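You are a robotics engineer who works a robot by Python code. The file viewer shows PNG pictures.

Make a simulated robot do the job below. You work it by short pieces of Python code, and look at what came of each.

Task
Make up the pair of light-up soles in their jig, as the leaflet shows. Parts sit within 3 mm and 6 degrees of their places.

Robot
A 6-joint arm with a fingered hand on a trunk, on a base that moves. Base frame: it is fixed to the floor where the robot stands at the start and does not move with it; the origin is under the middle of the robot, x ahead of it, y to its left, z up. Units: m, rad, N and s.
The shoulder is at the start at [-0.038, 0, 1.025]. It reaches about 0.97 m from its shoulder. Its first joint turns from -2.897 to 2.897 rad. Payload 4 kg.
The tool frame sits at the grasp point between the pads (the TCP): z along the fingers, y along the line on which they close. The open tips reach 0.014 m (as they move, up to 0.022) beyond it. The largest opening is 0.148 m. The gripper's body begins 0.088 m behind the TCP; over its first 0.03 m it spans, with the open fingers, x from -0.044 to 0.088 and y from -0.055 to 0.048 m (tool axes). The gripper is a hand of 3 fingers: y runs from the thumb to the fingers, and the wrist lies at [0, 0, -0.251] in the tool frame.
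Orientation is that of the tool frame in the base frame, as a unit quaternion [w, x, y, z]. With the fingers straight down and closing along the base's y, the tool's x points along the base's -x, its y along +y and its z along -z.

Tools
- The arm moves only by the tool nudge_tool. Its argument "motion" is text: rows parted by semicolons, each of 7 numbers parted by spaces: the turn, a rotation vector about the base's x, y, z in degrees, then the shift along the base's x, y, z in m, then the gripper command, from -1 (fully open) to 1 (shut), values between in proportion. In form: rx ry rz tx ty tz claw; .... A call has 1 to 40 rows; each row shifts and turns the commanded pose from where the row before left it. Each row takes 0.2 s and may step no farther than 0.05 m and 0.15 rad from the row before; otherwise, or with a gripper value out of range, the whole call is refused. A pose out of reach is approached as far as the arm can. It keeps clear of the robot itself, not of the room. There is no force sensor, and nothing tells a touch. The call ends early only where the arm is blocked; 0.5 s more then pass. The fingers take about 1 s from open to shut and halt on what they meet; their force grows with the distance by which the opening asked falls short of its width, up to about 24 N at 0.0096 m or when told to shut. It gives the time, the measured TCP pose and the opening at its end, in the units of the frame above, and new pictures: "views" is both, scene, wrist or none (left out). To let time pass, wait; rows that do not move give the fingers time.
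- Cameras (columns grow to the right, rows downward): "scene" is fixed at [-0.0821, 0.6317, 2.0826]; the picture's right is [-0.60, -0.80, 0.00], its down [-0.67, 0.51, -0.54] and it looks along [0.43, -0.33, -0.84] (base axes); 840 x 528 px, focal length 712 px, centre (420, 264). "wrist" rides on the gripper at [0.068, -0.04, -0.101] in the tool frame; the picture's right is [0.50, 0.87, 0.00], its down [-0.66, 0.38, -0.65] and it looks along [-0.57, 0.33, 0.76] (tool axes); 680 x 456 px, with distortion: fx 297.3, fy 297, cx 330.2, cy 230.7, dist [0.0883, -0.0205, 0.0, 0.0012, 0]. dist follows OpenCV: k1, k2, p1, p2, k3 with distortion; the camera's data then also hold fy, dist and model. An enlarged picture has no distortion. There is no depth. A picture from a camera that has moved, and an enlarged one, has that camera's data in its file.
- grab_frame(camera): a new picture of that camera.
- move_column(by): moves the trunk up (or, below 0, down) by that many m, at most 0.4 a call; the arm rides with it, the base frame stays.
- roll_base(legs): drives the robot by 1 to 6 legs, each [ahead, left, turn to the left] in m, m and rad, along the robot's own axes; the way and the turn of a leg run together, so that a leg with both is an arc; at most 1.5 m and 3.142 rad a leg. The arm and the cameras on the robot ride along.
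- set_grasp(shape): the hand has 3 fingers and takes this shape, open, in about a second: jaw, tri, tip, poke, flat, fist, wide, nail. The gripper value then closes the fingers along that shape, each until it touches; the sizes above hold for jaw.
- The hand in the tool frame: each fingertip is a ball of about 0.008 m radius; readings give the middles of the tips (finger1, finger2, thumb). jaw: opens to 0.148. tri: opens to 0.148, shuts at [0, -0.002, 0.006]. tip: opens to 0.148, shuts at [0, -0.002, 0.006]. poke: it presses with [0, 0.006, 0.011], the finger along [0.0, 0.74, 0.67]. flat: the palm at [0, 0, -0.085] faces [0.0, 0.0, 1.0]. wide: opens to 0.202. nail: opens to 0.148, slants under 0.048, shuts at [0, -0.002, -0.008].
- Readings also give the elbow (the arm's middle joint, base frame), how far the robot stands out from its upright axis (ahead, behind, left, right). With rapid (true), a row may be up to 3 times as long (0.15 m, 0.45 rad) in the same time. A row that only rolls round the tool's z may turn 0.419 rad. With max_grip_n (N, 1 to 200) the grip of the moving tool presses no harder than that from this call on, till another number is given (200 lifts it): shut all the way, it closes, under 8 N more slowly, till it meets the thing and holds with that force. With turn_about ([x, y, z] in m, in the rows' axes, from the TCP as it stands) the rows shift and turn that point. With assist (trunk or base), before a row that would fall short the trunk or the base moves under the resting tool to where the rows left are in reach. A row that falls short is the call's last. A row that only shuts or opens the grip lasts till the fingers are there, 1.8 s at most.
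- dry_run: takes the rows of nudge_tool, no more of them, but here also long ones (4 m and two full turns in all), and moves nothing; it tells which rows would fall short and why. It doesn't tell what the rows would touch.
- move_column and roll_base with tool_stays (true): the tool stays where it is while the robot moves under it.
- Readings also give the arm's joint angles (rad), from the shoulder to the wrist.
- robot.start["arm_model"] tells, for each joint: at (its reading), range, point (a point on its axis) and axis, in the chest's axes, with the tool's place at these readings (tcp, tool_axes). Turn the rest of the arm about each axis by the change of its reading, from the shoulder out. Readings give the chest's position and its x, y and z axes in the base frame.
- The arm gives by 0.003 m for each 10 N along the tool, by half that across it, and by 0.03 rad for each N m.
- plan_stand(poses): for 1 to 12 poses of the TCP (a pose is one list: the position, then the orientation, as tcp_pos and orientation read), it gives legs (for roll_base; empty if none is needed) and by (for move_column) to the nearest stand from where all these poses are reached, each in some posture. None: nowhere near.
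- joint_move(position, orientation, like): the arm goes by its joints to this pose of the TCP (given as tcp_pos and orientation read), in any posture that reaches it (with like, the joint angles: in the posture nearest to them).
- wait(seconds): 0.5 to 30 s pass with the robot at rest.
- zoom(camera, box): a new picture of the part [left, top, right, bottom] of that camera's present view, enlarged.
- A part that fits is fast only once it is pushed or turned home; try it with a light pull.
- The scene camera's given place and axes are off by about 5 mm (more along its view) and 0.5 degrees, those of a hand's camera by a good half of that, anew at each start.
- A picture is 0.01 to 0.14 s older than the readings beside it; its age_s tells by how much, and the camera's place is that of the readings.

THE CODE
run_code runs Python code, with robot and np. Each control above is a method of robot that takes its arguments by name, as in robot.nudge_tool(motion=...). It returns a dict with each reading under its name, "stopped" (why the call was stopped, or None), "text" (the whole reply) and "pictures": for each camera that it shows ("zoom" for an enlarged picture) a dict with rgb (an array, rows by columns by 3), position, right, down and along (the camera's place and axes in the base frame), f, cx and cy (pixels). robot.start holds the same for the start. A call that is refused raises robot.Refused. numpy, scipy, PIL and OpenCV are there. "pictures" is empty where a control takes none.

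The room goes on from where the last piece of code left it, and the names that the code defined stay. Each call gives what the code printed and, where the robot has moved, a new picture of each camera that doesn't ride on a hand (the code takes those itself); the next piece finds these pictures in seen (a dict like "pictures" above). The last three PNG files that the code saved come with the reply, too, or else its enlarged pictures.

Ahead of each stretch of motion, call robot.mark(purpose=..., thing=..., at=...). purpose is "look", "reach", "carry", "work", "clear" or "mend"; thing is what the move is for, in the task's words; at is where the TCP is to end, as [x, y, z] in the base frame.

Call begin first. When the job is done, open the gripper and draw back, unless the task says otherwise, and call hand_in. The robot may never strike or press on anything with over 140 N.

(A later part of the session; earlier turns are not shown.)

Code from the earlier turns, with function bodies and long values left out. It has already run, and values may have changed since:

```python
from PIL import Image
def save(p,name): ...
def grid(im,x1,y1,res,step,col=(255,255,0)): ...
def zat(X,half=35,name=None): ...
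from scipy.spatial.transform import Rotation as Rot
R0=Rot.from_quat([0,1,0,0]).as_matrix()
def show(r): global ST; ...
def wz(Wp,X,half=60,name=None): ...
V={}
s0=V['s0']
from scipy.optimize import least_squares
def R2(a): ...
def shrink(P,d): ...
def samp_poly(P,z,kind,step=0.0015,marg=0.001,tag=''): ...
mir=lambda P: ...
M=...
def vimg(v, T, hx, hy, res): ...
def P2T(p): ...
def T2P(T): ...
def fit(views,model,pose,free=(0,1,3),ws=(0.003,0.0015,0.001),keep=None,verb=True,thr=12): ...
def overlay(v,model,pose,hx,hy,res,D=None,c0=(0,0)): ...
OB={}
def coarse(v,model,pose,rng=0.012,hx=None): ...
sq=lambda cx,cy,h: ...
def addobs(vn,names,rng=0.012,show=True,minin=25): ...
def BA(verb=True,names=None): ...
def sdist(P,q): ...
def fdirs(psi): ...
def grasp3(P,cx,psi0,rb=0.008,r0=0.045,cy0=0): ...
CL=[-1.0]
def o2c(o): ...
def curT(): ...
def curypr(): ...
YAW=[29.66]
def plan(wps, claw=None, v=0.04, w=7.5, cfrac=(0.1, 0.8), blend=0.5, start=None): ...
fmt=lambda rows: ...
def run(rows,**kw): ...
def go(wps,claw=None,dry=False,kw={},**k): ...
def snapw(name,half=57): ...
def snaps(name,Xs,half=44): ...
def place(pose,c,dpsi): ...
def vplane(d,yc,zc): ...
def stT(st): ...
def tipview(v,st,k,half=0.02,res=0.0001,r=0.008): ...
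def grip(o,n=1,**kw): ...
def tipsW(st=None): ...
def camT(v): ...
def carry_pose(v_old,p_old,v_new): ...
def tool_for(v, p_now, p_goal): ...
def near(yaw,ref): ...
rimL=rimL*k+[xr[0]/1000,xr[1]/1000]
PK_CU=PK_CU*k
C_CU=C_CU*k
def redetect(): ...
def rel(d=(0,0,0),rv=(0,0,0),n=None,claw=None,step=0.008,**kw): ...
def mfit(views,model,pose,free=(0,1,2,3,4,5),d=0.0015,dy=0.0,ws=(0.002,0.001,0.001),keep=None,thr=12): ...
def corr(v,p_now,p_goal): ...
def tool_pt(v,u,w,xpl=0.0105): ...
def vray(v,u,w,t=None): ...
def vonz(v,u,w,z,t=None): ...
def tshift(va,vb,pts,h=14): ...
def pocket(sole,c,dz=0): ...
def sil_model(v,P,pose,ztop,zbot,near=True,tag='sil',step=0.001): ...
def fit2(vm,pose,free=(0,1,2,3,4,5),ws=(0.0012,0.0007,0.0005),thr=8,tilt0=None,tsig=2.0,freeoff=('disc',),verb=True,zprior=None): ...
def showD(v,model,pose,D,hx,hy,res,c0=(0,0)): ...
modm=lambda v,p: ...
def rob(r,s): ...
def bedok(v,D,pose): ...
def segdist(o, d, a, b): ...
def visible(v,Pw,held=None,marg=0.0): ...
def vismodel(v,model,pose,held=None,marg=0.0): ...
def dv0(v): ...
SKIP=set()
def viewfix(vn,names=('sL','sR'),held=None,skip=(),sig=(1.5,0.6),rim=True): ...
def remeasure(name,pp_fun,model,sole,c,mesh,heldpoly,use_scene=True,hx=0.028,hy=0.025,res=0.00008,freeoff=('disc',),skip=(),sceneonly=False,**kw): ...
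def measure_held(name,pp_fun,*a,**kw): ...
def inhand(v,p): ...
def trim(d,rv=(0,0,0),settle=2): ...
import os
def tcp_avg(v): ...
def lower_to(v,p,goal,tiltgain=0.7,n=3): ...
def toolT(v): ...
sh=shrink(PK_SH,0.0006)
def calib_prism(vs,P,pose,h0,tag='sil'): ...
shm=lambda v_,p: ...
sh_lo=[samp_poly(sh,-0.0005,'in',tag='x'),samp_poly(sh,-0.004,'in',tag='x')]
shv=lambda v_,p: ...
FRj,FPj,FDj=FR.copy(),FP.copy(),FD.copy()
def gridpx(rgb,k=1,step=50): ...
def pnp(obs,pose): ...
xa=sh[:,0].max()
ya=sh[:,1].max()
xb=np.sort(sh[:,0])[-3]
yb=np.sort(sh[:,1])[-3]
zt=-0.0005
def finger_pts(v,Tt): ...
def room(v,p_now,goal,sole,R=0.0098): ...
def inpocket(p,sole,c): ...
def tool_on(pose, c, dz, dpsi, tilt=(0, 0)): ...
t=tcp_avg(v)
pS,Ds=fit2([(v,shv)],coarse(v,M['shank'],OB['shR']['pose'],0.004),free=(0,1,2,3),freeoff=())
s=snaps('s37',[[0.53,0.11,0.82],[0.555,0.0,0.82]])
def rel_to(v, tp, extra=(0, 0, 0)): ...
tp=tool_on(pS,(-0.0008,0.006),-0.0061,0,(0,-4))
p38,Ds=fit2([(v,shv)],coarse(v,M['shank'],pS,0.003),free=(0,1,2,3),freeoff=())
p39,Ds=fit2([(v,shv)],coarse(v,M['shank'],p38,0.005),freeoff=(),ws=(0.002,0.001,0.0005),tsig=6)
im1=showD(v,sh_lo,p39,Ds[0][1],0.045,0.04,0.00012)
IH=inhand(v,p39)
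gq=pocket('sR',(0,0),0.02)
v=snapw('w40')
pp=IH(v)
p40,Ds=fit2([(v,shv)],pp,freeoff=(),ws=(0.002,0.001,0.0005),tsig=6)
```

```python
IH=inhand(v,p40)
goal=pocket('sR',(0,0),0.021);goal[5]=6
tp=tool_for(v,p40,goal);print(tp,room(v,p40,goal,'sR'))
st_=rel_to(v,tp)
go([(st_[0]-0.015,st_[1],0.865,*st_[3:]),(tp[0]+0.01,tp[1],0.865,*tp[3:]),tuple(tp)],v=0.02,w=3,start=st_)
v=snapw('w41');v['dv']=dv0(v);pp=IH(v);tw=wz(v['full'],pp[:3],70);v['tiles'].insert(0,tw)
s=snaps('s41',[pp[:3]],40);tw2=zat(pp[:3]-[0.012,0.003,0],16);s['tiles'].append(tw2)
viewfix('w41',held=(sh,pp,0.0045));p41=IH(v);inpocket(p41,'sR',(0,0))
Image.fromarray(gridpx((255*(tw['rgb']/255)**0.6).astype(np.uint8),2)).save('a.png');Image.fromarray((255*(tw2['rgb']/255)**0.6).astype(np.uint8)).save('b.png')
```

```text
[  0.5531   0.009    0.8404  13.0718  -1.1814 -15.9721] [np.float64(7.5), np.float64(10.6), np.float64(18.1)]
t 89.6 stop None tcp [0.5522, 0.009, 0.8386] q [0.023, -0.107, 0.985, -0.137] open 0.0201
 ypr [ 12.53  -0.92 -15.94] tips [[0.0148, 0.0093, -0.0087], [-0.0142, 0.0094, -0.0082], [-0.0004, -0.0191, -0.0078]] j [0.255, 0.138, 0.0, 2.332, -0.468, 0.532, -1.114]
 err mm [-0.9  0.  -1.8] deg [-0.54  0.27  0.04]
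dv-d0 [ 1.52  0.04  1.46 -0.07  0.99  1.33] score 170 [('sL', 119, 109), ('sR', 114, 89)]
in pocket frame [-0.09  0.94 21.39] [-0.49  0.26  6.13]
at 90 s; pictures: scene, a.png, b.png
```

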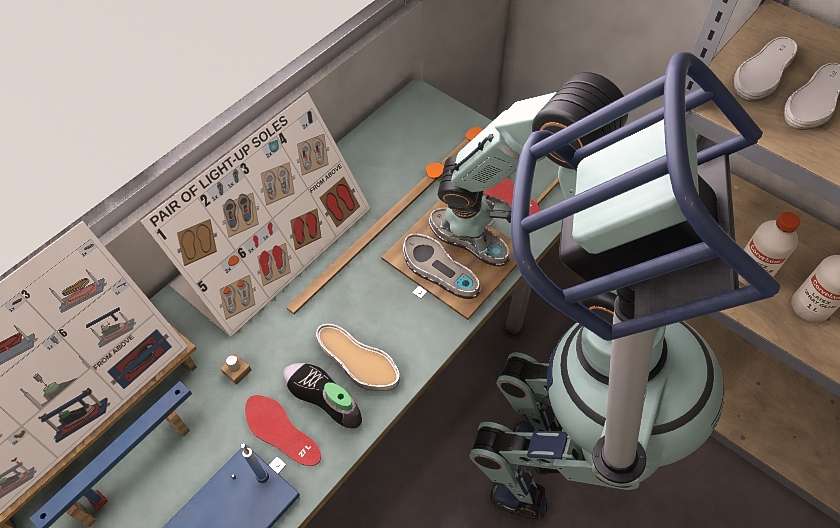

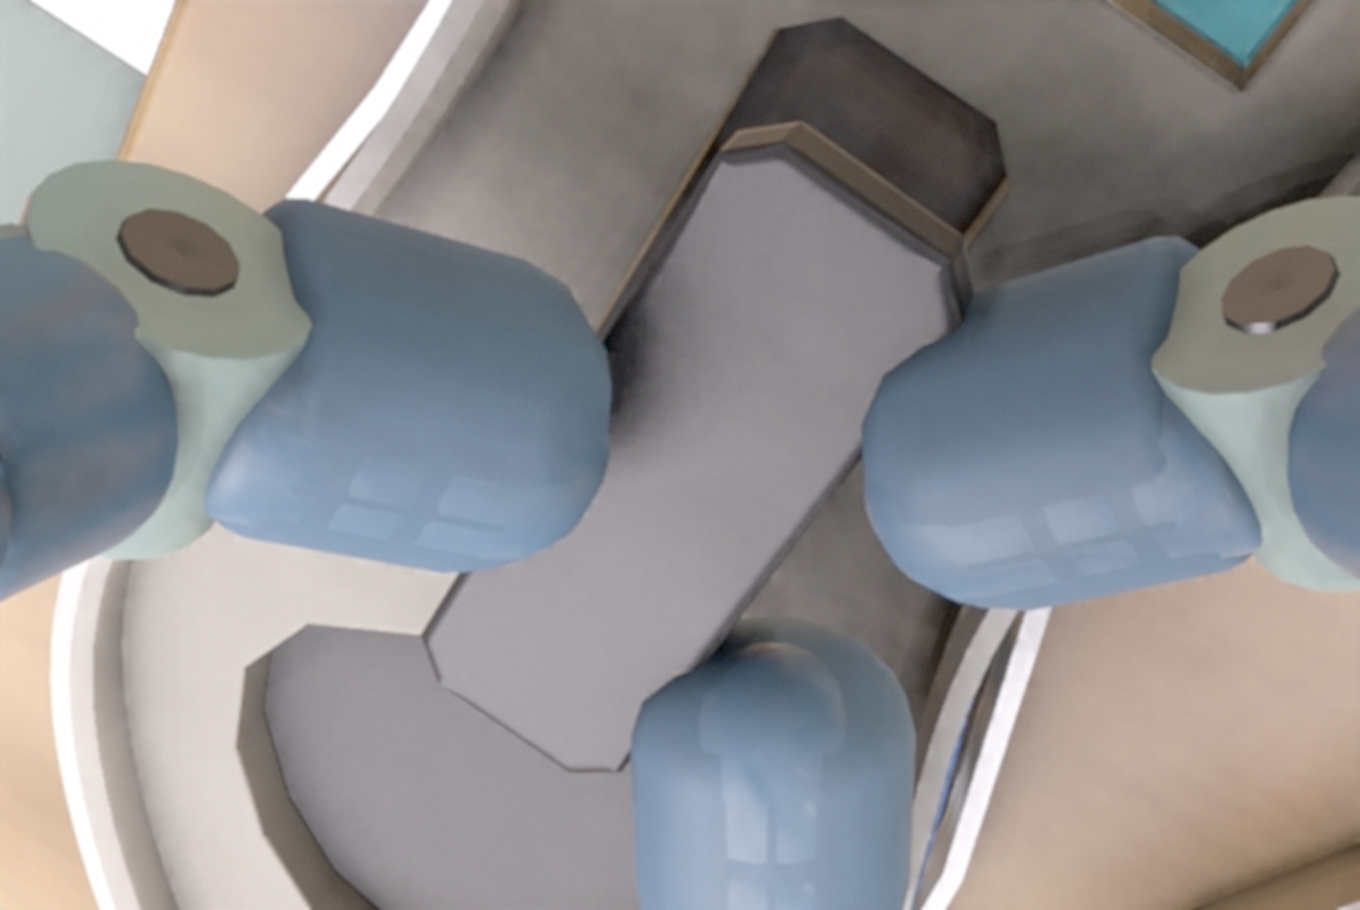

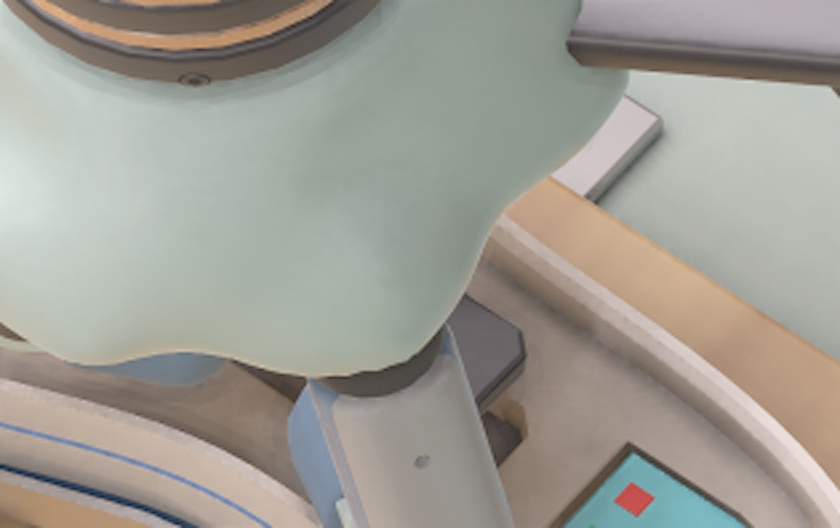

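```python
ow=[((xb,-ya,zt),(423,636)),((xa,-yb,zt),(439,683)),((xa,yb,zt),(568,771)),((xb,ya,zt),(622,771)),((-xa,yb,zt),(950,258)),((-xa,-yb,zt),(786,143)),((-xb,-ya,zt),(720,153)),((-xa,-yb,-0.004),(801,122)),((-xb,-ya,-0.004),(738,131)),((-xa,yb,-0.004),(963,236))]
os_=[((-xb,-ya,zt),(523,330)),((-xa,-yb,zt),(526,357))]
for obs in([(v,tw,2,ow)],[(v,tw,2,ow),(s,tw2,1,os_)]):
    pq=pnp(obs,IH(v));inpocket(pq,'sR',(0,0))
g=pocket('sR',(0,0),0.014);g[5]=pq[5];print(room(v,pq,g,'sR'))
Image.fromarray((255*(np.hstack([overlay(v_,sh_lo,pq,0.035,0.02,0.0001) for v_ in(v,s)])/255)**0.6).astype(np.uint8)).save('a.png')
```

```text
[ 0.12  0.05  0.06  0.03 -0.24 -0.1   0.06  0.05 -0.02 -0.01  0.04  0.1
 -0.04  0.06 -0.02 -0.02 -0.01 -0.13  0.05 -0.04]
in pocket frame [ 0.35  1.09 19.57] [-0.48 -0.23  2.66]
[ 0.14  0.03  0.07  0.02 -0.26 -0.08  0.04  0.07 -0.01 -0.06  0.08  0.05
  0.01  0.01  0.03 -0.05  0.05 -0.15  0.06 -0.06  0.03 -0.27 -0.21  0.01]
in pocket frame [ 0.27  1.08 19.76] [-0.48  0.02  2.38]
[np.float64(0.7), np.float64(3.8), np.float64(12.7)]
at 90 s; pictures: a.png
```

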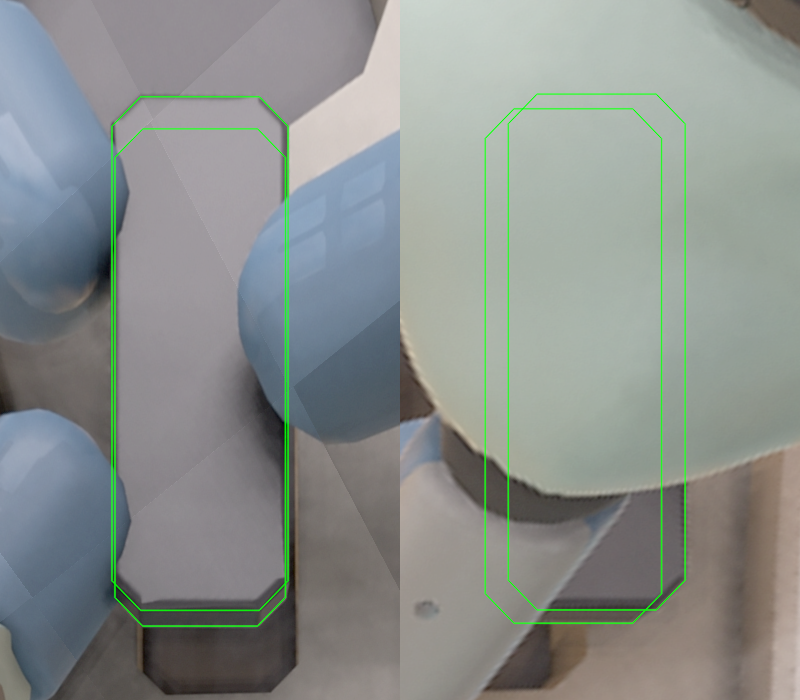

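```python
p41=pq;IH=inhand(v,p41)
g=pocket('sR',(0,0),0.0143);g[5]=p41[5]
lower_to(v,p41,g,tiltgain=1.0)
v=snapw('w42');v['dv']=dv0(v);pp=IH(v);tw=wz(v['full'],pp[:3],70);v['tiles'].insert(0,tw)
s=snaps('s42',[pp[:3]],40)
viewfix('w42',held=(sh,pp,0.0045));p42=IH(v)
inpocket(p42,'sR',(0,0))
Image.fromarray((255*(np.hstack([overlay(v_,sh_lo,p42,0.035,0.02,0.00008) for v_ in(v,s)])/255)**0.6).astype(np.uint8)).save('a.png')
```

```text
move mm [-0.06 -1.14 -5.46] [ 0.   -0.02  0.48]
t 90.6 stop None tcp [0.5523, 0.008, 0.833] q [0.023, -0.112, 0.984, -0.136] open 0.0201
 ypr [ 13.11  -0.85 -15.84] tips [[0.0148, 0.0093, -0.0087], [-0.0142, 0.0094, -0.0082], [-0.0004, -0.0191, -0.0078]] j [0.257, 0.152, 0.0, 2.339, -0.485, 0.513, -1.103]
dv-d0 [ 1.08 -0.29  1.64 -0.95  0.77  1.48] score 183 [('sL', 116, 108), ('sR', 133, 101)]
in pocket frame [-0.75  0.51 13.82] [0.04 0.07 2.41]
at 91 s; pictures: scene, a.png
```

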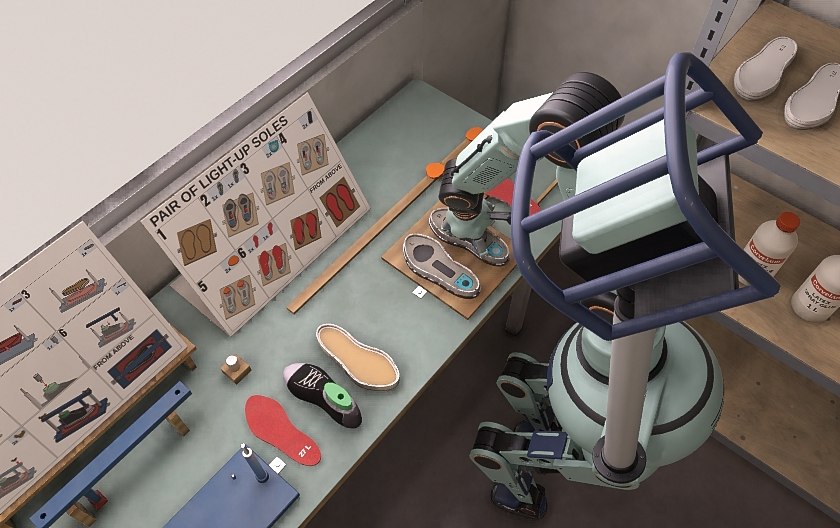

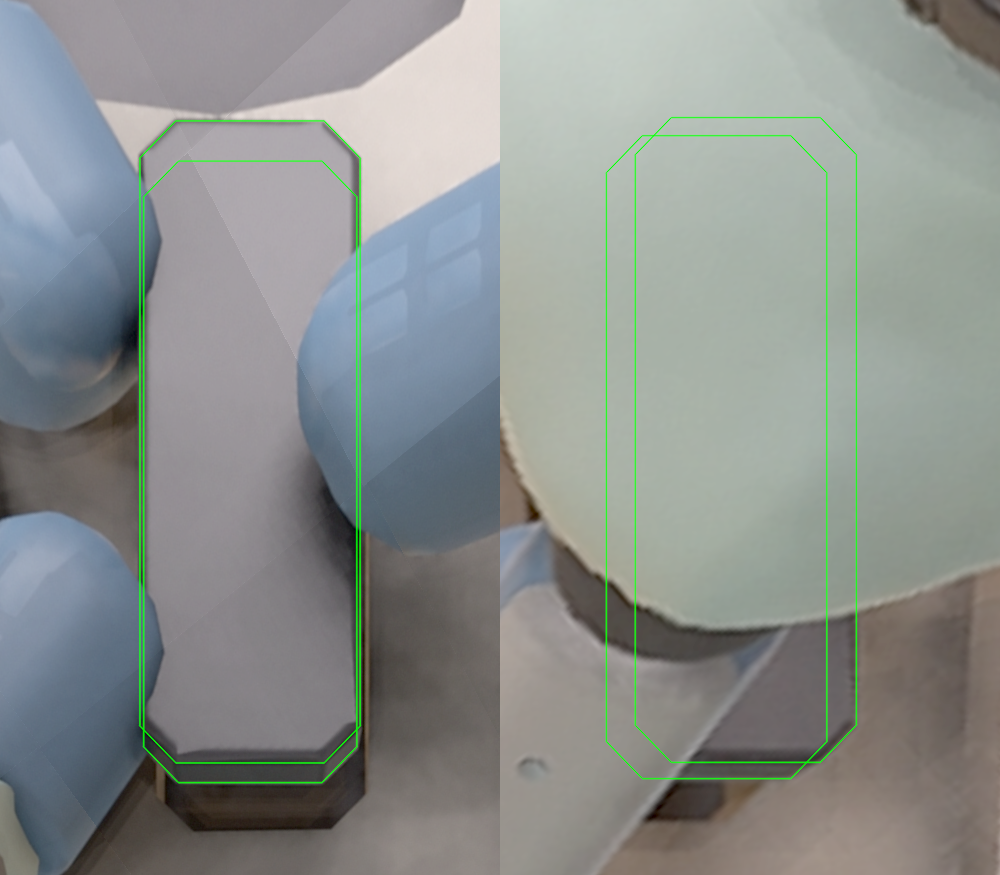

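```python
e_=R2(np.radians(13.2))@[0.00075,-0.0006]
trim([e_[0],e_[1],0.0002])
v=snapw('w43');v['dv']=dv0(v);pp=IH(v);tw=wz(v['full'],pp[:3],70);v['tiles'].insert(0,tw)
s=snaps('s43',[pp[:3]],40)
viewfix('w43',held=(sh,pp,0.0045));p43=IH(v)
inpocket(p43,'sR',(0,0))
Image.fromarray((255*(np.hstack([overlay(v_,sh_lo,p43,0.035,0.02,0.0001) for v_ in(v,s)])/255)**0.6).astype(np.uint8)).save('a.png')
```

```text
t 91.3 stop None tcp [0.5528, 0.0078, 0.8346] q [0.024, -0.112, 0.984, -0.136] open 0.0201
 ypr [ 13.12  -0.96 -15.85] tips [[0.0148, 0.0093, -0.0087], [-0.0142, 0.0094, -0.0082], [-0.0004, -0.0191, -0.0078]] j [0.258, 0.152, 0.0, 2.337, -0.483, 0.513, -1.107]
dv-d0 [ 0.75 -0.57  1.59 -0.28  0.99  1.18] score 178 [('sL', 113, 106), ('sR', 131, 100)]
in pocket frame [-0.01 -0.28 13.88] [0.05 0.06 2.4 ]
at 91 s; pictures: scene, a.png
```

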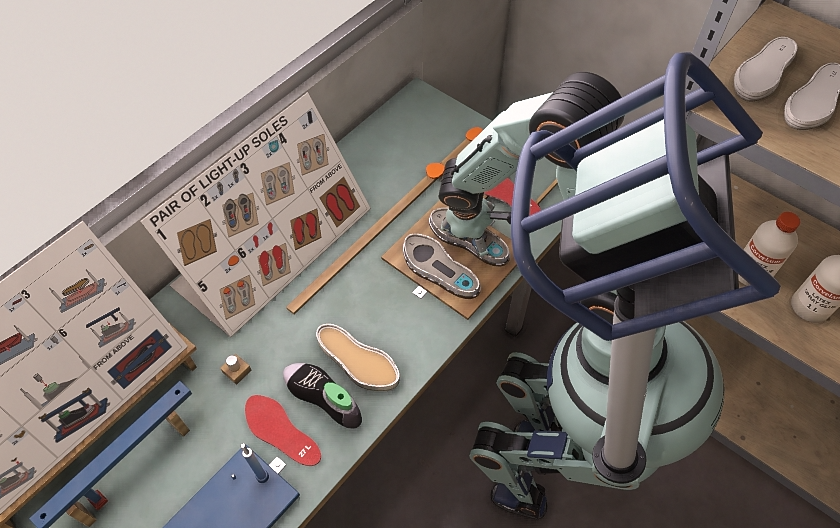

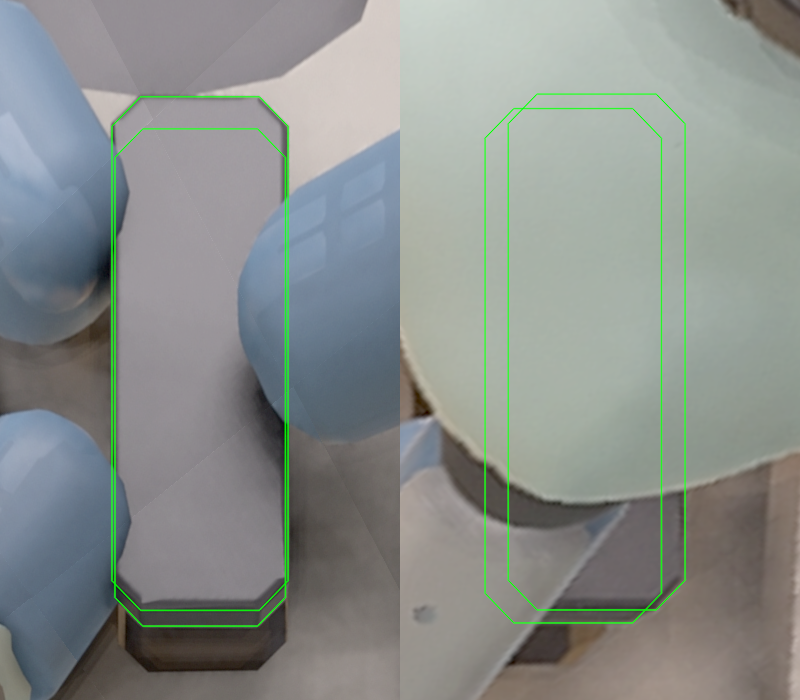

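```python
c=o2c(0.038)
run([np.r_[0,0,0,0,0,0.0002,c],np.r_[0,0,0,0,0,0.002,c],np.r_[0,0,0,0,0,0.004,c],np.r_[0,0,0,0,0,0.0,c]])
g=pocket('sR',(0,0),-0.0007)
v=snapw('w44');v['dv']=dv0(v);s=snaps('s44',[g[:3]],40)
viewfix('w44',skip=('pksh',))
Image.fromarray((255*(np.hstack([overlay(v_,sh_lo[:1],g,0.045,0.035,0.00012) for v_ in(v,s)])/255)**0.7).astype(np.uint8)).save('a.png')
```

```text
t 93.1 stop None tcp [0.554, 0.0078, 0.8411] q [0.024, -0.112, 0.984, -0.136] open 0.0388
 ypr [ 13.12  -0.96 -15.85] tips [[0.0238, 0.0138, -0.0077], [-0.0224, 0.0134, -0.0084], [0.0005, -0.0273, -0.0073]] j [0.26, 0.138, 0.0, 2.334, -0.469, 0.529, -1.124]
dv-d0 [ 0.82 -0.14  0.72 -0.27  0.85  0.6 ] score 195 [('sL', 117, 114), ('sR', 134, 102)]
at 93 s; pictures: scene, a.png
```

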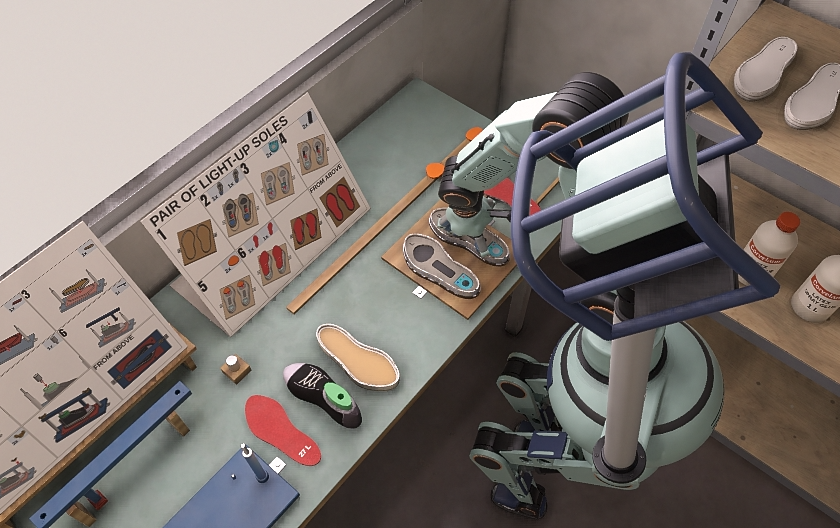

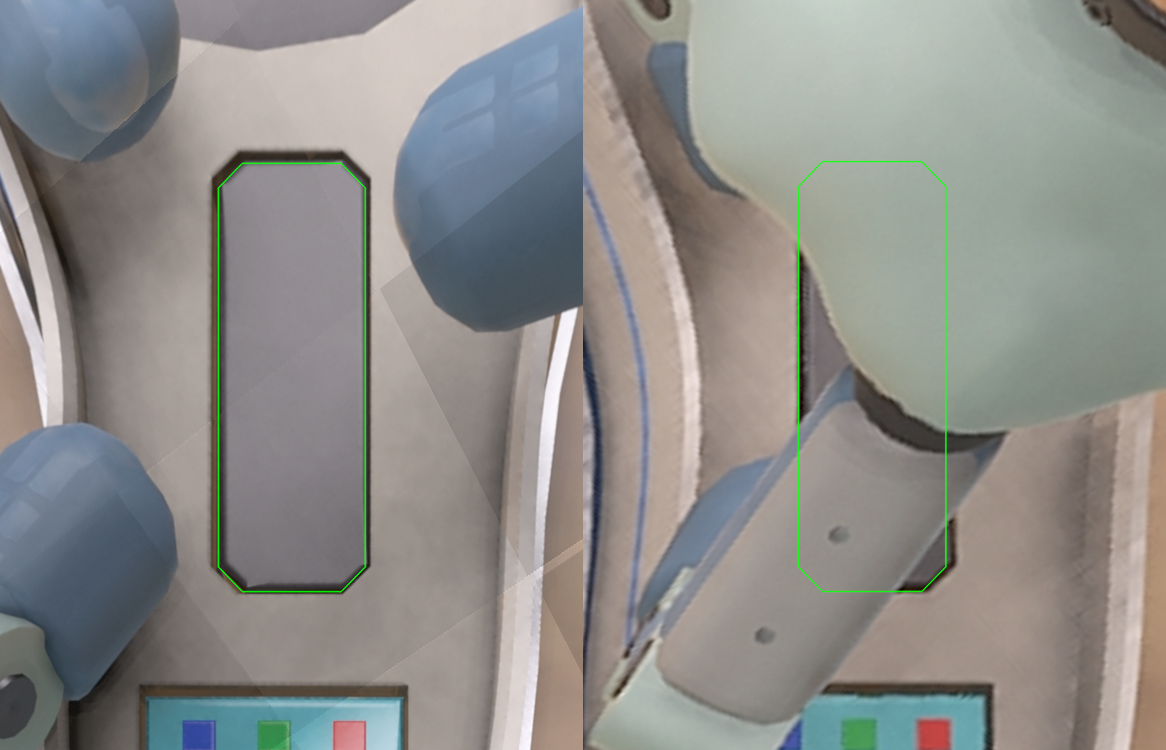

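```python
SKIP.add(('sR','pksh'))
cu=shrink(PK_CU-C_CU,0.0006);print((cu*1000).round(1).tolist())
def centric(P,a,rb=0.008):
    def f(x): return [sdist(P,x[:2]/1000+x[2]/1000*d)[0]*1000-rb*1000 for d in fdirs(a)]
    s_=least_squares(f,[0,0,30]);x=s_.x/1000
    return x[:2],x[2],[round(np.degrees(np.arcsin(np.cross(np.r_[d,0],np.r_[sdist(P,x[:2]+x[2]*d)[1],0])[2]))) for d in fdirs(a)]
for a in range(-90,31,15):
    c_,r_,ang=centric(cu,a);tips=[c_+r_*d for d in fdirs(a)]
    print(a,(c_*1000).round(1),round(r_*1000,1),ang,'x',[round(t_[0]*1000) for t_ in tips],'rimL',[round(-sdist(rimL,C_CU+t_)[0]*1000,1) for t_ in tips],'rimR',[round(-sdist(mir(rimL),C_CU*[1,-1]+t_)[0]*1000,1) for t_ in tips])
ims=[]
for n in('c2','c1'):
    p_=OB[n]['pose'].copy();p_[2]-=0.0047
    ims.append(grid(vimg(s0,P2T(p_),0.045,0.045,0.00018),0.045,0.045,0.00018,0.01))
Image.fromarray(np.hstack(ims)).save('a.png')
```

```text
[[22.4, -0.0], [20.2, 8.1], [14.3, 15.5], [6.1, 21.6], [-3.1, 24.0], [-11.5, 21.1], [-17.3, 12.4], [-19.4, 0.0], [-17.3, -12.4], [-11.5, -21.1], [-3.1, -24.0], [6.1, -21.6], [14.3, -15.5], [20.2, -8.1]]
-90 [ 1.1 -0. ] 28.5 [-6, 6, 0] x [15, 15, -27] rimL [np.float64(6.6), np.float64(10.3), np.float64(30.3)] rimR [np.float64(10.3), np.float64(6.6), np.float64(30.3)]
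-75 [1.4 1.3] 28.8 [-5, 6, -5] x [9, 22, -26] rimL [np.float64(5.6), np.float64(13.2), np.float64(25.0)] rimR [np.float64(7.9), np.float64(8.0), np.float64(32.1)]
-60 [0.5 1.6] 29.8 [-15, -9, -20] x [1, 26, -25] rimL [np.float64(6.5), np.float64(16.5), np.float64(18.8)] rimR [np.float64(6.7), np.float64(9.8), np.float64(25.3)]
-45 [-0.4  1.4] 30.3 [4, 0, -11] x [-8, 29, -22] rimL [np.float64(9.0), np.float64(21.1), np.float64(13.8)] rimR [np.float64(6.9), np.float64(13.2), np.float64(19.3)]
-30 [-1. -0.] 31.4 [11, 0, -11] x [-17, 30, -17] rimL [np.float64(12.7), np.float64(16.6), np.float64(8.6)] rimR [np.float64(8.6), np.float64(16.6), np.float64(12.7)]
-15 [-0.4 -1.4] 30.3 [11, 0, -4] x [-22, 29, -8] rimL [np.float64(19.3), np.float64(13.2), np.float64(6.9)] rimR [np.float64(13.8), np.float64(21.1), np.float64(9.0)]
0 [ 0.5 -1.6] 29.8 [20, 9, 15] x [-25, 26, 1] rimL [np.float64(25.3), np.float64(9.8), np.float64(6.7)] rimR [np.float64(18.8), np.float64(16.5), np.float64(6.5)]
15 [ 1.4 -1.3] 28.8 [5, -6, 5] x [-26, 22, 9] rimL [np.float64(32.1), np.float64(8.0), np.float64(7.9)] rimR [np.float64(25.0), np.float64(13.2), np.float64(5.6)]
30 [1.1 0. ] 28.5 [0, -6, 6] x [-27, 15, 15] rimL [np.float64(30.3), np.float64(6.6), np.float64(10.3)] rimR [np.float64(30.3), np.float64(10.3), np.float64(6.6)]
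at 93 s; pictures: a.png
```

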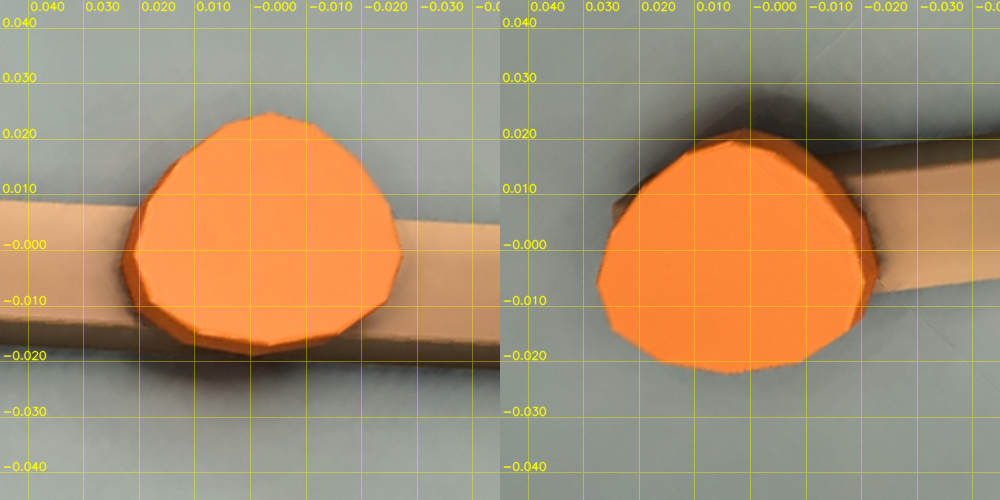

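```python
gC=centric(cu,30)
tp=tool_on(OB['c2']['pose'],gC[0],0.034,30);print(tp)
robot.mark(purpose='clear',thing='shank',at=[0.62,-0.01,0.89])
st_=rel_to(v,tp)
go([(st_[0],st_[1],0.875,st_[3],0,-13),(0.62,-0.012,0.892,25,0,0)],v=0.035,start=st_)
robot.mark(purpose='reach',thing='cushion',at=[tp[0],tp[1],0.821])
r=robot.set_grasp(shape='jaw');show(r);CL[0]=-1.0
FR,FP,FD=FRj,FPj,FDj
go([(tp[0]-0.01,tp[1],0.892,tp[3]),tuple(tp)],claw=o2c(0.056),cfrac=(0.0,0.6),v=0.03)
v=snapw('w45');v['dv']=dv0(v);save(v['full'],'w.png');v['tiles'].insert(0,wz(v['full'],OB['c2']['pose'][:3],70))
cum=lambda v_,p:sil_model(v_,cu,p,-0.0005,-0.0042)
cu_lo=[samp_poly(cu,-0.0005,'in',tag='x'),samp_poly(cu,-0.0042,'in',tag='x')]
cuv=lambda v_,p:vismodel(v_,cum(v_,p),p,marg=-0.002)
pC,Ds=fit2([(v,cuv)],coarse(v,M['cush'],OB['c2']['pose'],0.004),free=(0,1,2,3),freeoff=());print(pC-OB['c2']['pose'])
calib_prism([v,s0],cu,pC,(0.0045,0.005,0.0055))
Image.fromarray(showD(v,cu_lo,pC,Ds[0][1],0.035,0.035,0.00008)).save('a.png')
s=snaps('s45',[[0.53,0.11,0.82],[0.555,0.0,0.82]]);save(s['tiles'][1],'b.png')
def update_soles(s):
    for n in('sL','sR'): 
        p_=fit([s],[c for c in M[OB[n]['m']] if (n,c['tag']) not in SKIP]+M['rim'+n[-1]],OB[n]['pose'],ws=(0.002,0.001))[0];print('  moved',((p_-OB[n]['pose'])[[0,1,3]]*[1000,1000,1]).round(2));OB[n]['pose']=p_
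update_soles(s)
```

```text
[ 0.763  -0.049   0.8473 46.0106  0.      0.    ]
t 94.6 stop None tcp [0.6197, -0.0126, 0.8919] q [0.002, -0.217, 0.976, 0.0] open 0.0387
 ypr [25.07 -0.22 -0.05] tips [[0.0238, 0.0138, -0.0077], [-0.0224, 0.0134, -0.0084], [0.0005, -0.0273, -0.0073]] j [0.539, 0.166, 0.0, 2.053, 0.141, 0.763, -2.126]
 err mm [-0.3 -0.6 -0.1] deg [ 0.07 -0.22 -0.05]
t 95.5 stop None tcp [0.6197, -0.0126, 0.8917] q [0.003, -0.217, 0.976, -0.001] open 0.1414
 ypr [25.07 -0.31 -0.19] tips [[0.0695, 0.0393, 0.0059], [-0.0689, 0.0401, 0.0067], [-0.0002, -0.0804, 0.0071]] j [0.539, 0.164, 0.0, 2.054, 0.14, 0.761, -2.124]
t 97.6 stop None tcp [0.7642, -0.0483, 0.8462] q [0.0, -0.39, 0.921, 0.002] open 0.0569
 ypr [45.9  -0.09  0.21] tips [[0.028, 0.0165, 0.0053], [-0.0284, 0.0166, 0.005], [-0.0002, -0.0377, 0.0047]] j [0.592, 0.557, 0.0, 1.529, 0.138, 0.904, -2.525]
 err mm [ 1.2  0.7 -1.1] deg [-0.11 -0.09  0.21]
[ 0.7625 -0.0495  0.8135 15.1001  0.      0.    ] [] [(106, 97)]
[ 0.0006 -0.0002  0.0002 -0.9105  0.      0.    ]
0.0045 [ 0.7625 -0.0494  0.8133 15.0032  0.      0.    ] [np.float64(0.07), np.float64(0.234)] [np.float64(0.06), np.float64(0.035)]
0.005 [ 0.7623 -0.0496  0.8134 15.1385  0.      0.    ] [np.float64(0.289), np.float64(0.075)] [np.float64(0.135), np.float64(0.004)]
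0.0055 [ 0.7624 -0.0496  0.8135 14.726   0.      0.    ] [np.float64(0.129), np.float64(0.188)] [np.float64(0.025), np.float64(-0.112)]
[ 0.53    0.1083  0.8252 13.0115  0.      0.    ] [(260, 260, 0.07)]
  moved [ 0.01  0.   -0.  ]
[ 0.555   0.0024  0.8252 13.2008  0.      0.    ] [(252, 252, 0.08)]
  moved [-0.02 -0.    0.  ]
at 98 s; pictures: scene, w.png, a.png, b.png
```

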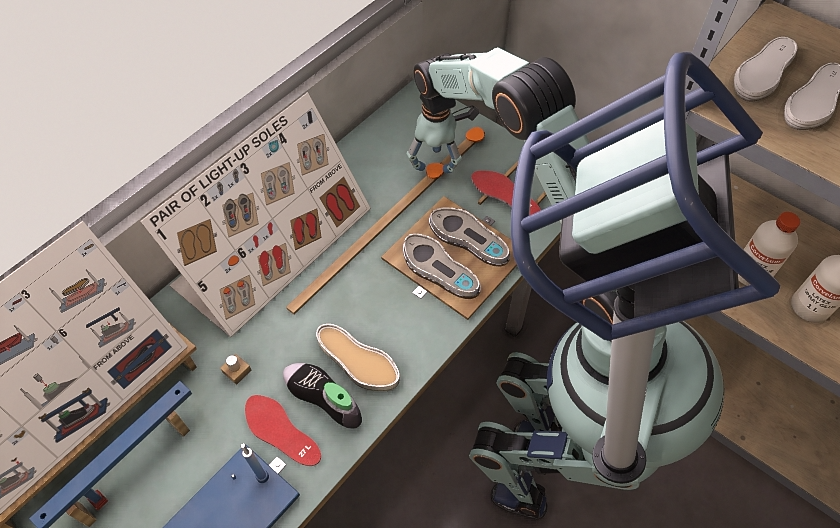

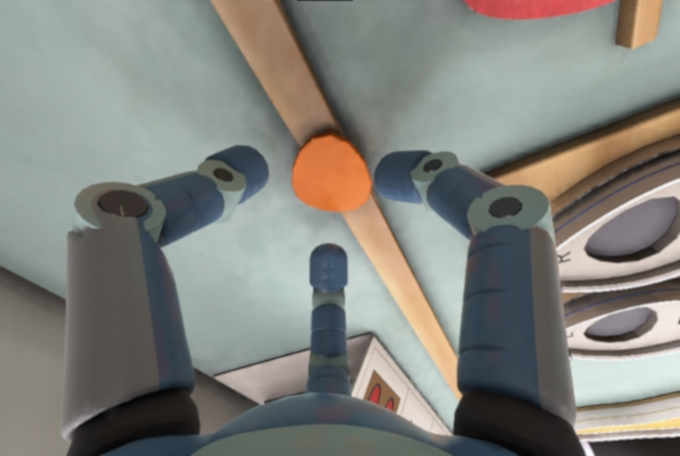

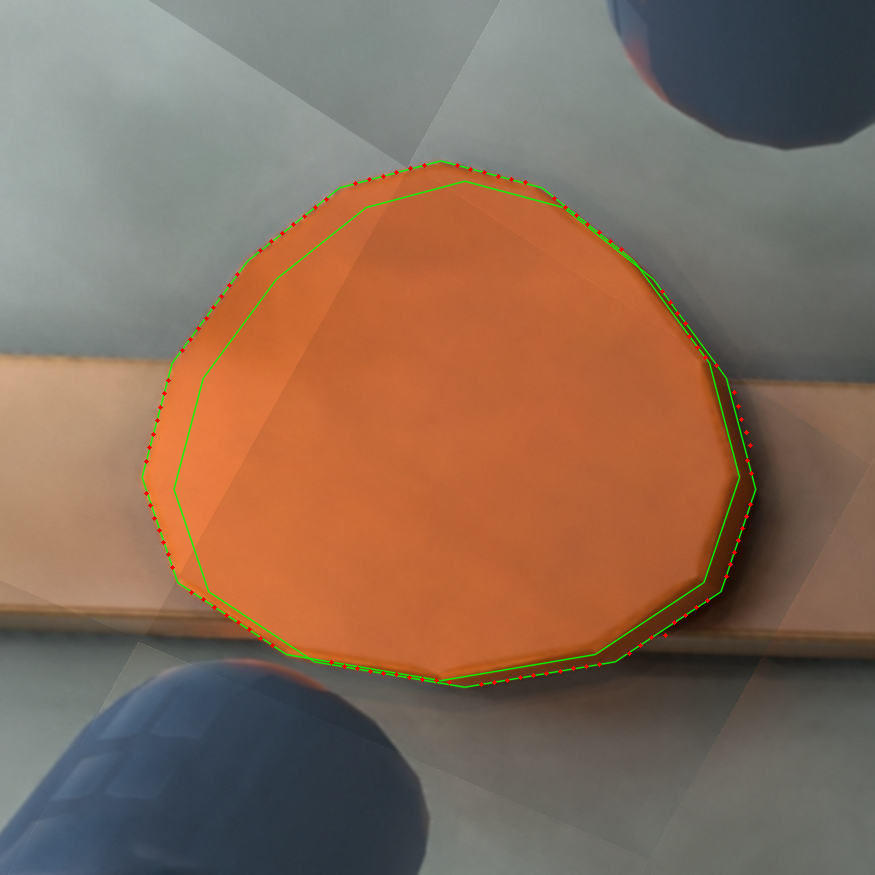

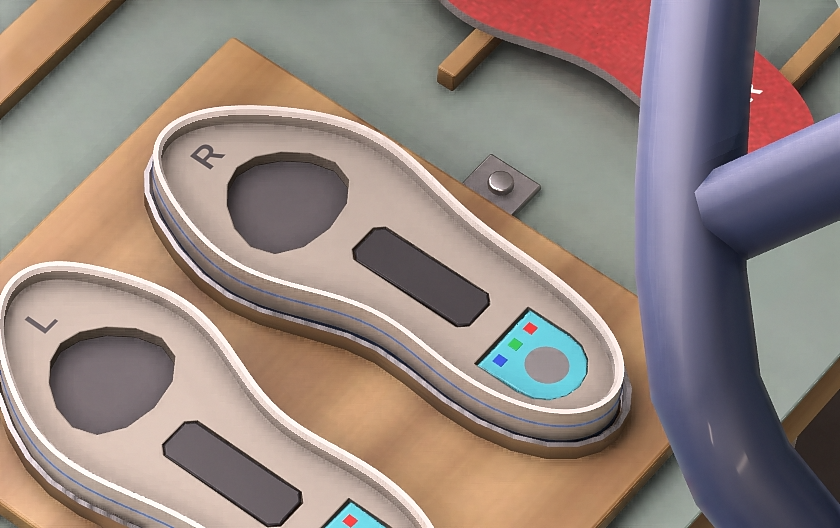

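```python
tp=tool_on(pC,gC[0],0.0072,30)
go([tuple(tp)],v=0.009,start=rel_to(v,tp))
grip(0.036,max_grip_n=6)
v=snapw('w46');v['dv']=dv0(v);v['tiles'].insert(0,wz(v['full'],pC[:3],70))
p46,Ds=fit2([(v,cuv)],coarse(v,M['cush'],pC,0.005),freeoff=(),ws=(0.002,0.001,0.0005),tsig=3);print(p46-pC,(np.linalg.inv(P2T(p46))@toolT(v))[:3,3]*1000)
im1=showD(v,cu_lo,p46,Ds[0][1],0.04,0.04,0.00012)
IH=inhand(v,p46)
gq=pocket('sL',C_CU,0.02)
robot.mark(purpose='carry',thing='cushion',at=[gq[0],gq[1],0.846])
rel((0,0,0.02),n=3)
v=snapw('w47');v['dv']=dv0(v);save(v['full'],'w.png');pp=IH(v);v['tiles'].insert(0,wz(v['full'],pp[:3],70))
p47,Ds=fit2([(v,cuv)],pp,freeoff=(),ws=(0.002,0.001,0.0005),tsig=4);print(p47-pp,(np.linalg.inv(P2T(p47))@toolT(v))[:3,3]*1000)
Image.fromarray(np.hstack([im1,showD(v,cu_lo,p47,Ds[0][1],0.04,0.04,0.00012)])).save('a.png')
```

```text
t 98.9 stop None tcp [0.7621, -0.0489, 0.8214] q [-0.004, -0.386, 0.922, 0.0] open 0.0553
 ypr [45.43  0.42  0.18] tips [[0.0313, 0.0184, 0.0061], [-0.0304, 0.018, 0.0059], [-0.0007, -0.0362, 0.0057]] j [0.586, 0.593, 0.0, 1.541, 0.133, 0.86, -2.512]
 err mm [-1.5  0.3  0.7] deg [0.33 0.42 0.18]
t 100.2 stop None tcp [0.7622, -0.049, 0.8217] q [-0.004, -0.386, 0.922, -0.001] open 0.0393
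 ypr [45.43  0.47  0.07] tips [[0.0224, 0.0125, 0.0062], [-0.023, 0.013, 0.0052], [-0.0003, -0.0275, 0.0051]] j [0.586, 0.593, 0.0, 1.541, 0.133, 0.86, -2.512]
[ 0.762  -0.0528  0.8152 18.0254  0.7978  4.2446] [] [(71, 56)]
[-0.0005 -0.0033  0.0017  2.9253  0.7978  4.2446] [0.8243 3.6075 6.3259]
t 101.2 stop None tcp [0.7631, -0.0501, 0.843] q [-0.004, -0.386, 0.922, -0.001] open 0.0393
 ypr [45.43  0.47  0.07] tips [[0.0224, 0.0125, 0.0062], [-0.023, 0.013, 0.0052], [-0.0003, -0.0275, 0.0051]] j [0.59, 0.564, 0.0, 1.529, 0.127, 0.901, -2.508]
[ 0.7627 -0.0515  0.8345 15.2217 -1.125   0.8438] [] [(72, 70)]
[-0.0005  0.0022 -0.0014 -2.8176 -1.8869 -3.4033] [0.8325 1.0746 7.908 ]
at 101 s; pictures: scene, w.png, a.png
```

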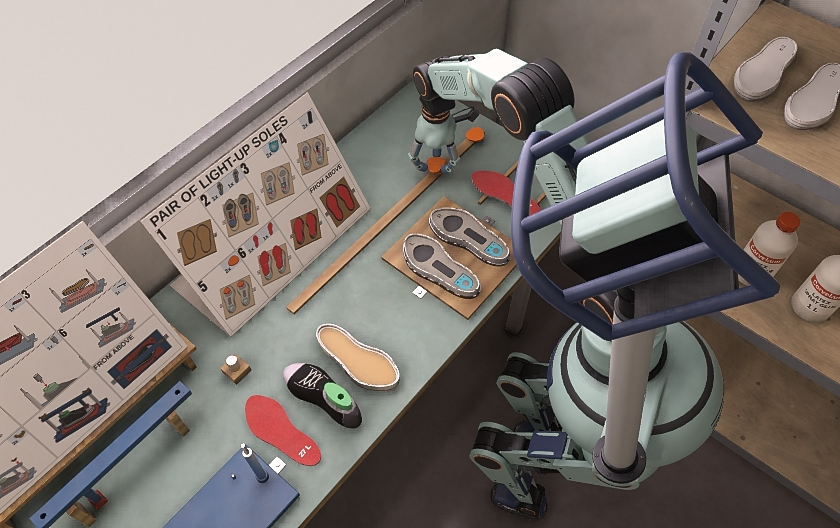

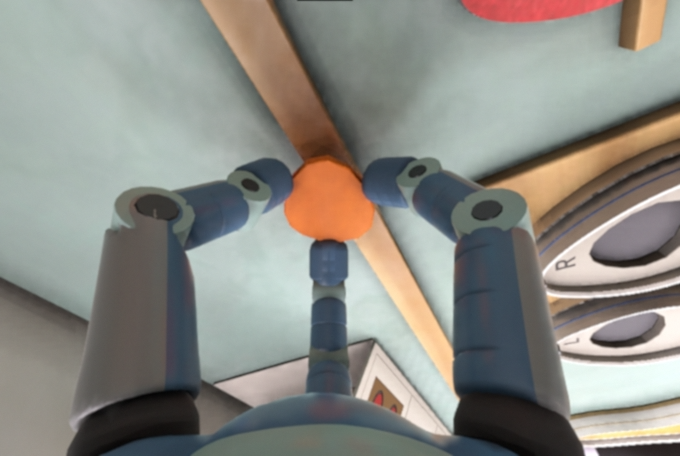

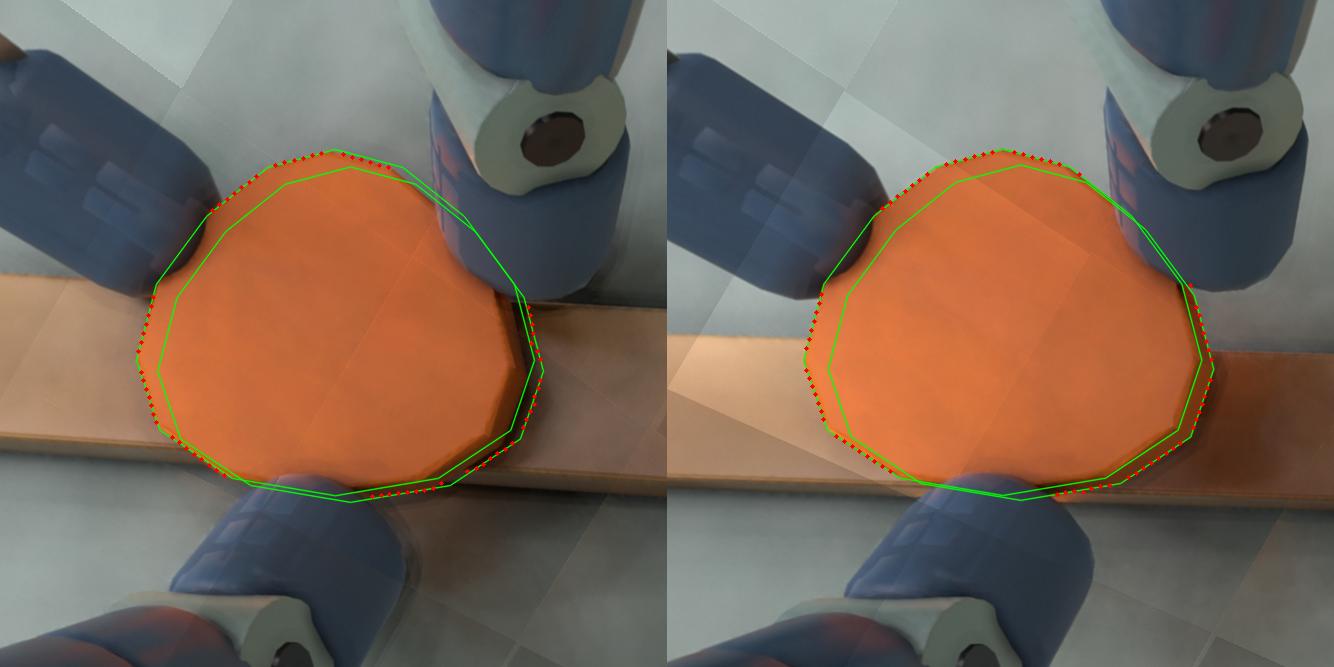

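```python
IH=inhand(v,p47)
goal=pocket('sL',C_CU,0.019)
tp=tool_for(v,p47*[1,1,1,1,0.5,0.5],goal);print(tp)
g=pocket('sL',C_CU,0.013);print(room(v,p47,g,'sL'))
st_=rel_to(v,tp)
go([(st_[0]-0.012,st_[1]+0.01,0.88,*st_[3:]),(tp[0]+0.005,tp[1]-0.005,0.88,*tp[3:]),tuple(tp)],v=0.028,start=st_)
p48=measure_held('w48',IH,cum,'sL',C_CU,cu_lo,(cu,0.0047),ws=(0.0015,0.0008,0.0005),freeoff=(),tsig=3,hx=0.032,hy=0.032,res=0.0001)
```

```text
[ 0.5881  0.1191  0.8527 43.2207  1.1657 -0.0102]
[np.float64(5.6), np.float64(1.1), np.float64(6.0)]
t 104.0 stop None tcp [0.5887, 0.1197, 0.8525] q [-0.006, -0.369, 0.929, -0.003] open 0.0384
 ypr [43.33  0.77 -0.07] tips [[0.0219, 0.0129, 0.0061], [-0.0222, 0.0148, 0.0055], [0.0002, -0.0263, 0.006]] j [0.18, 0.211, 0.0, 2.098, 0.042, 0.658, -2.019]
 err mm [ 0.6  0.6 -0.2] deg [ 0.1  -0.4  -0.06]
dv-d0 [ 0.22 -0.25 -0.1  -0.63 -0.12  0.81] score 151 [('sL', 135, 131), ('sR', 56, 55)]
carried [ 0.5869  0.1192  0.8452 13.1533 -0.9567  0.5378]
[ 0.5868  0.1191  0.8446 13.6149 -1.7686  0.9076] [] [(65, 64)]
wrist only: mm [-0.37  1.69 19.43] deg [ 0.6  -1.77  0.91]
[ 0.587   0.1194  0.8442 13.2329 -1.891   1.1023] [] [(64, 59), (79, 46)]
in pocket frame mm [-0.16  1.87 19.08] deg [ 0.22 -1.89  1.1 ]
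at 104 s; pictures: scene, w.png, a.png, b.png
```

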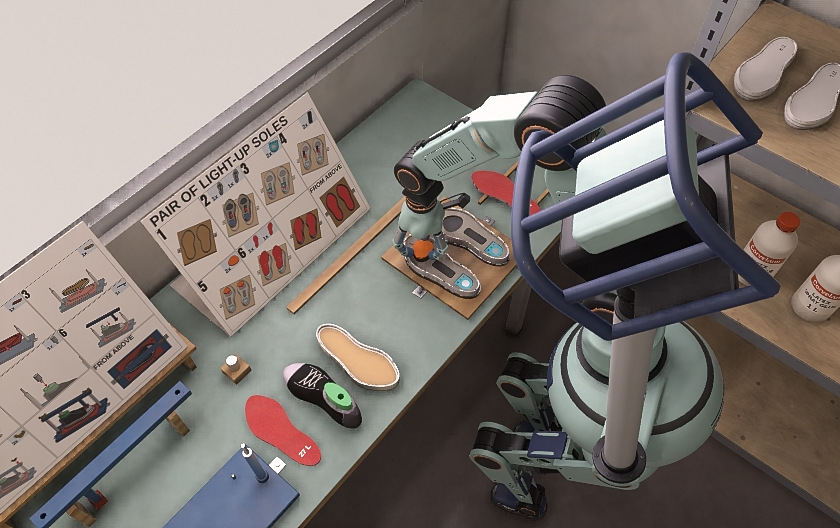

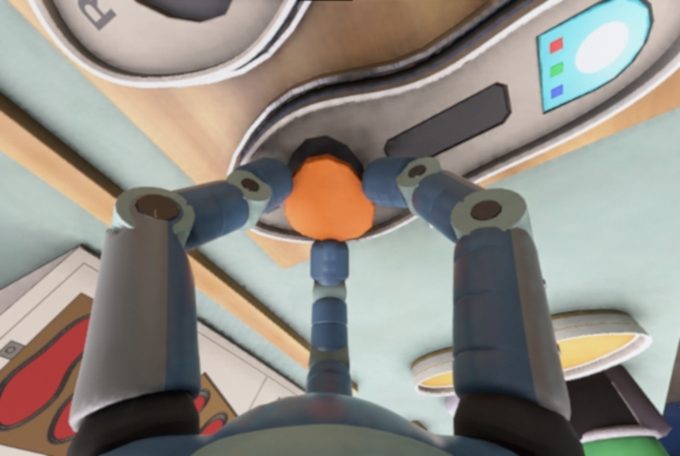

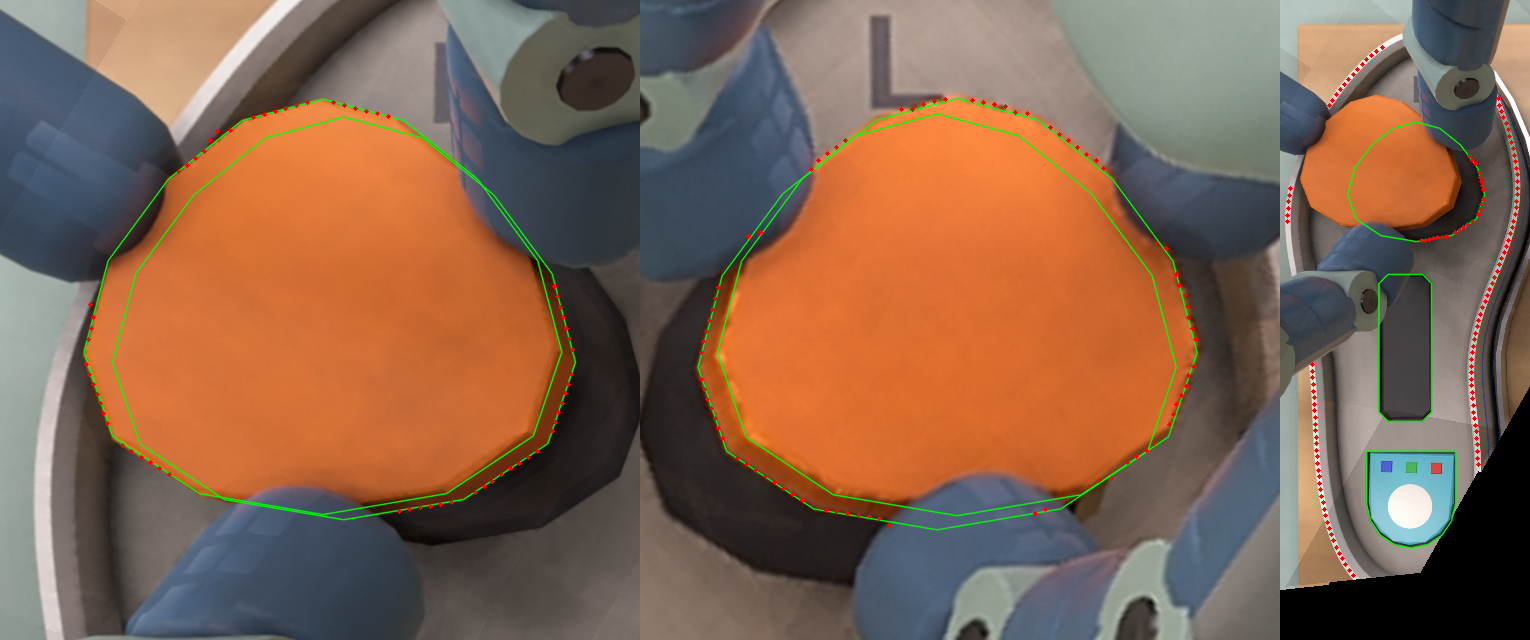

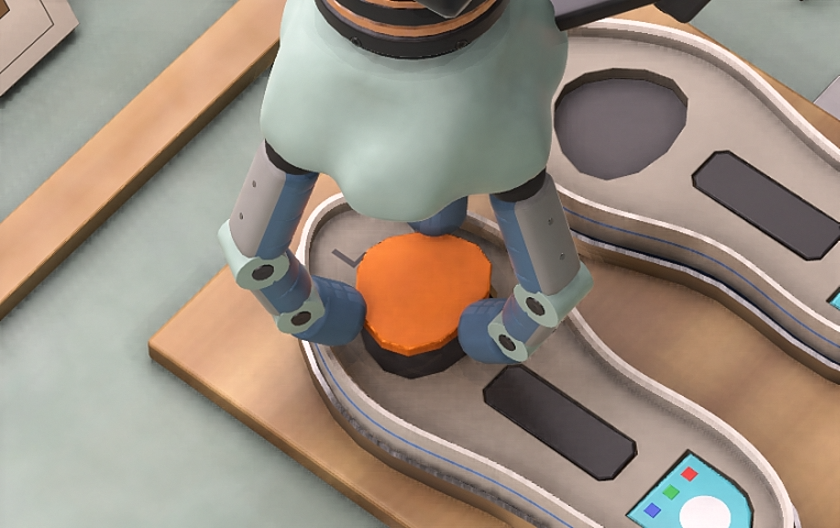

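```python
IH=inhand(V['w48'],p48)
g=pocket('sL',C_CU,0.0128);print(room(V['w48'],p48,g,'sL'))
lower_to(V['w48'],p48,g,tiltgain=0.6)
p49=measure_held('w49',IH,cum,'sL',C_CU,cu_lo,(cu,0.0047),ws=(0.001,0.0007,0.0005),freeoff=(),tsig=1.5,hx=0.032,hy=0.032,res=0.0001)
os.remove('w.png');os.remove('b.png')
```

```text
[np.float64(6.8), np.float64(1.0), np.float64(5.9)]
move mm [ 0.72 -1.67 -6.31] [-0.9   0.95 -0.23]
t 105.1 stop None tcp [0.5894, 0.1185, 0.8447] q [-0.02, -0.366, 0.931, -0.008] open 0.0386
 ypr [42.92  2.47 -0.01] tips [[0.023, 0.0136, 0.0055], [-0.0236, 0.0143, 0.0057], [0.0002, -0.0263, 0.006]] j [0.178, 0.236, 0.0, 2.08, 0.026, 0.675, -1.998]
dv-d0 [ 1.58  0.32 -0.61 -0.76  0.96  1.7 ] score 126 [('sL', 121, 91), ('sR', 61, 52)]
carried [ 0.5882  0.1177  0.8378 12.7641 -0.487   0.3992]
[ 0.588   0.1174  0.8381 13.2766 -0.6095  0.7275] [] [(68, 68)]
wrist only: mm [ 0.46 -0.24 12.96] deg [ 0.27 -0.61  0.73]
[ 0.5881  0.1176  0.8378 13.4954 -1.0471  0.9313] [] [(69, 68), (82, 65)]
in pocket frame mm [ 0.53 -0.04 12.61] deg [ 0.48 -1.05  0.93]
at 105 s; pictures: scene, a.png
```

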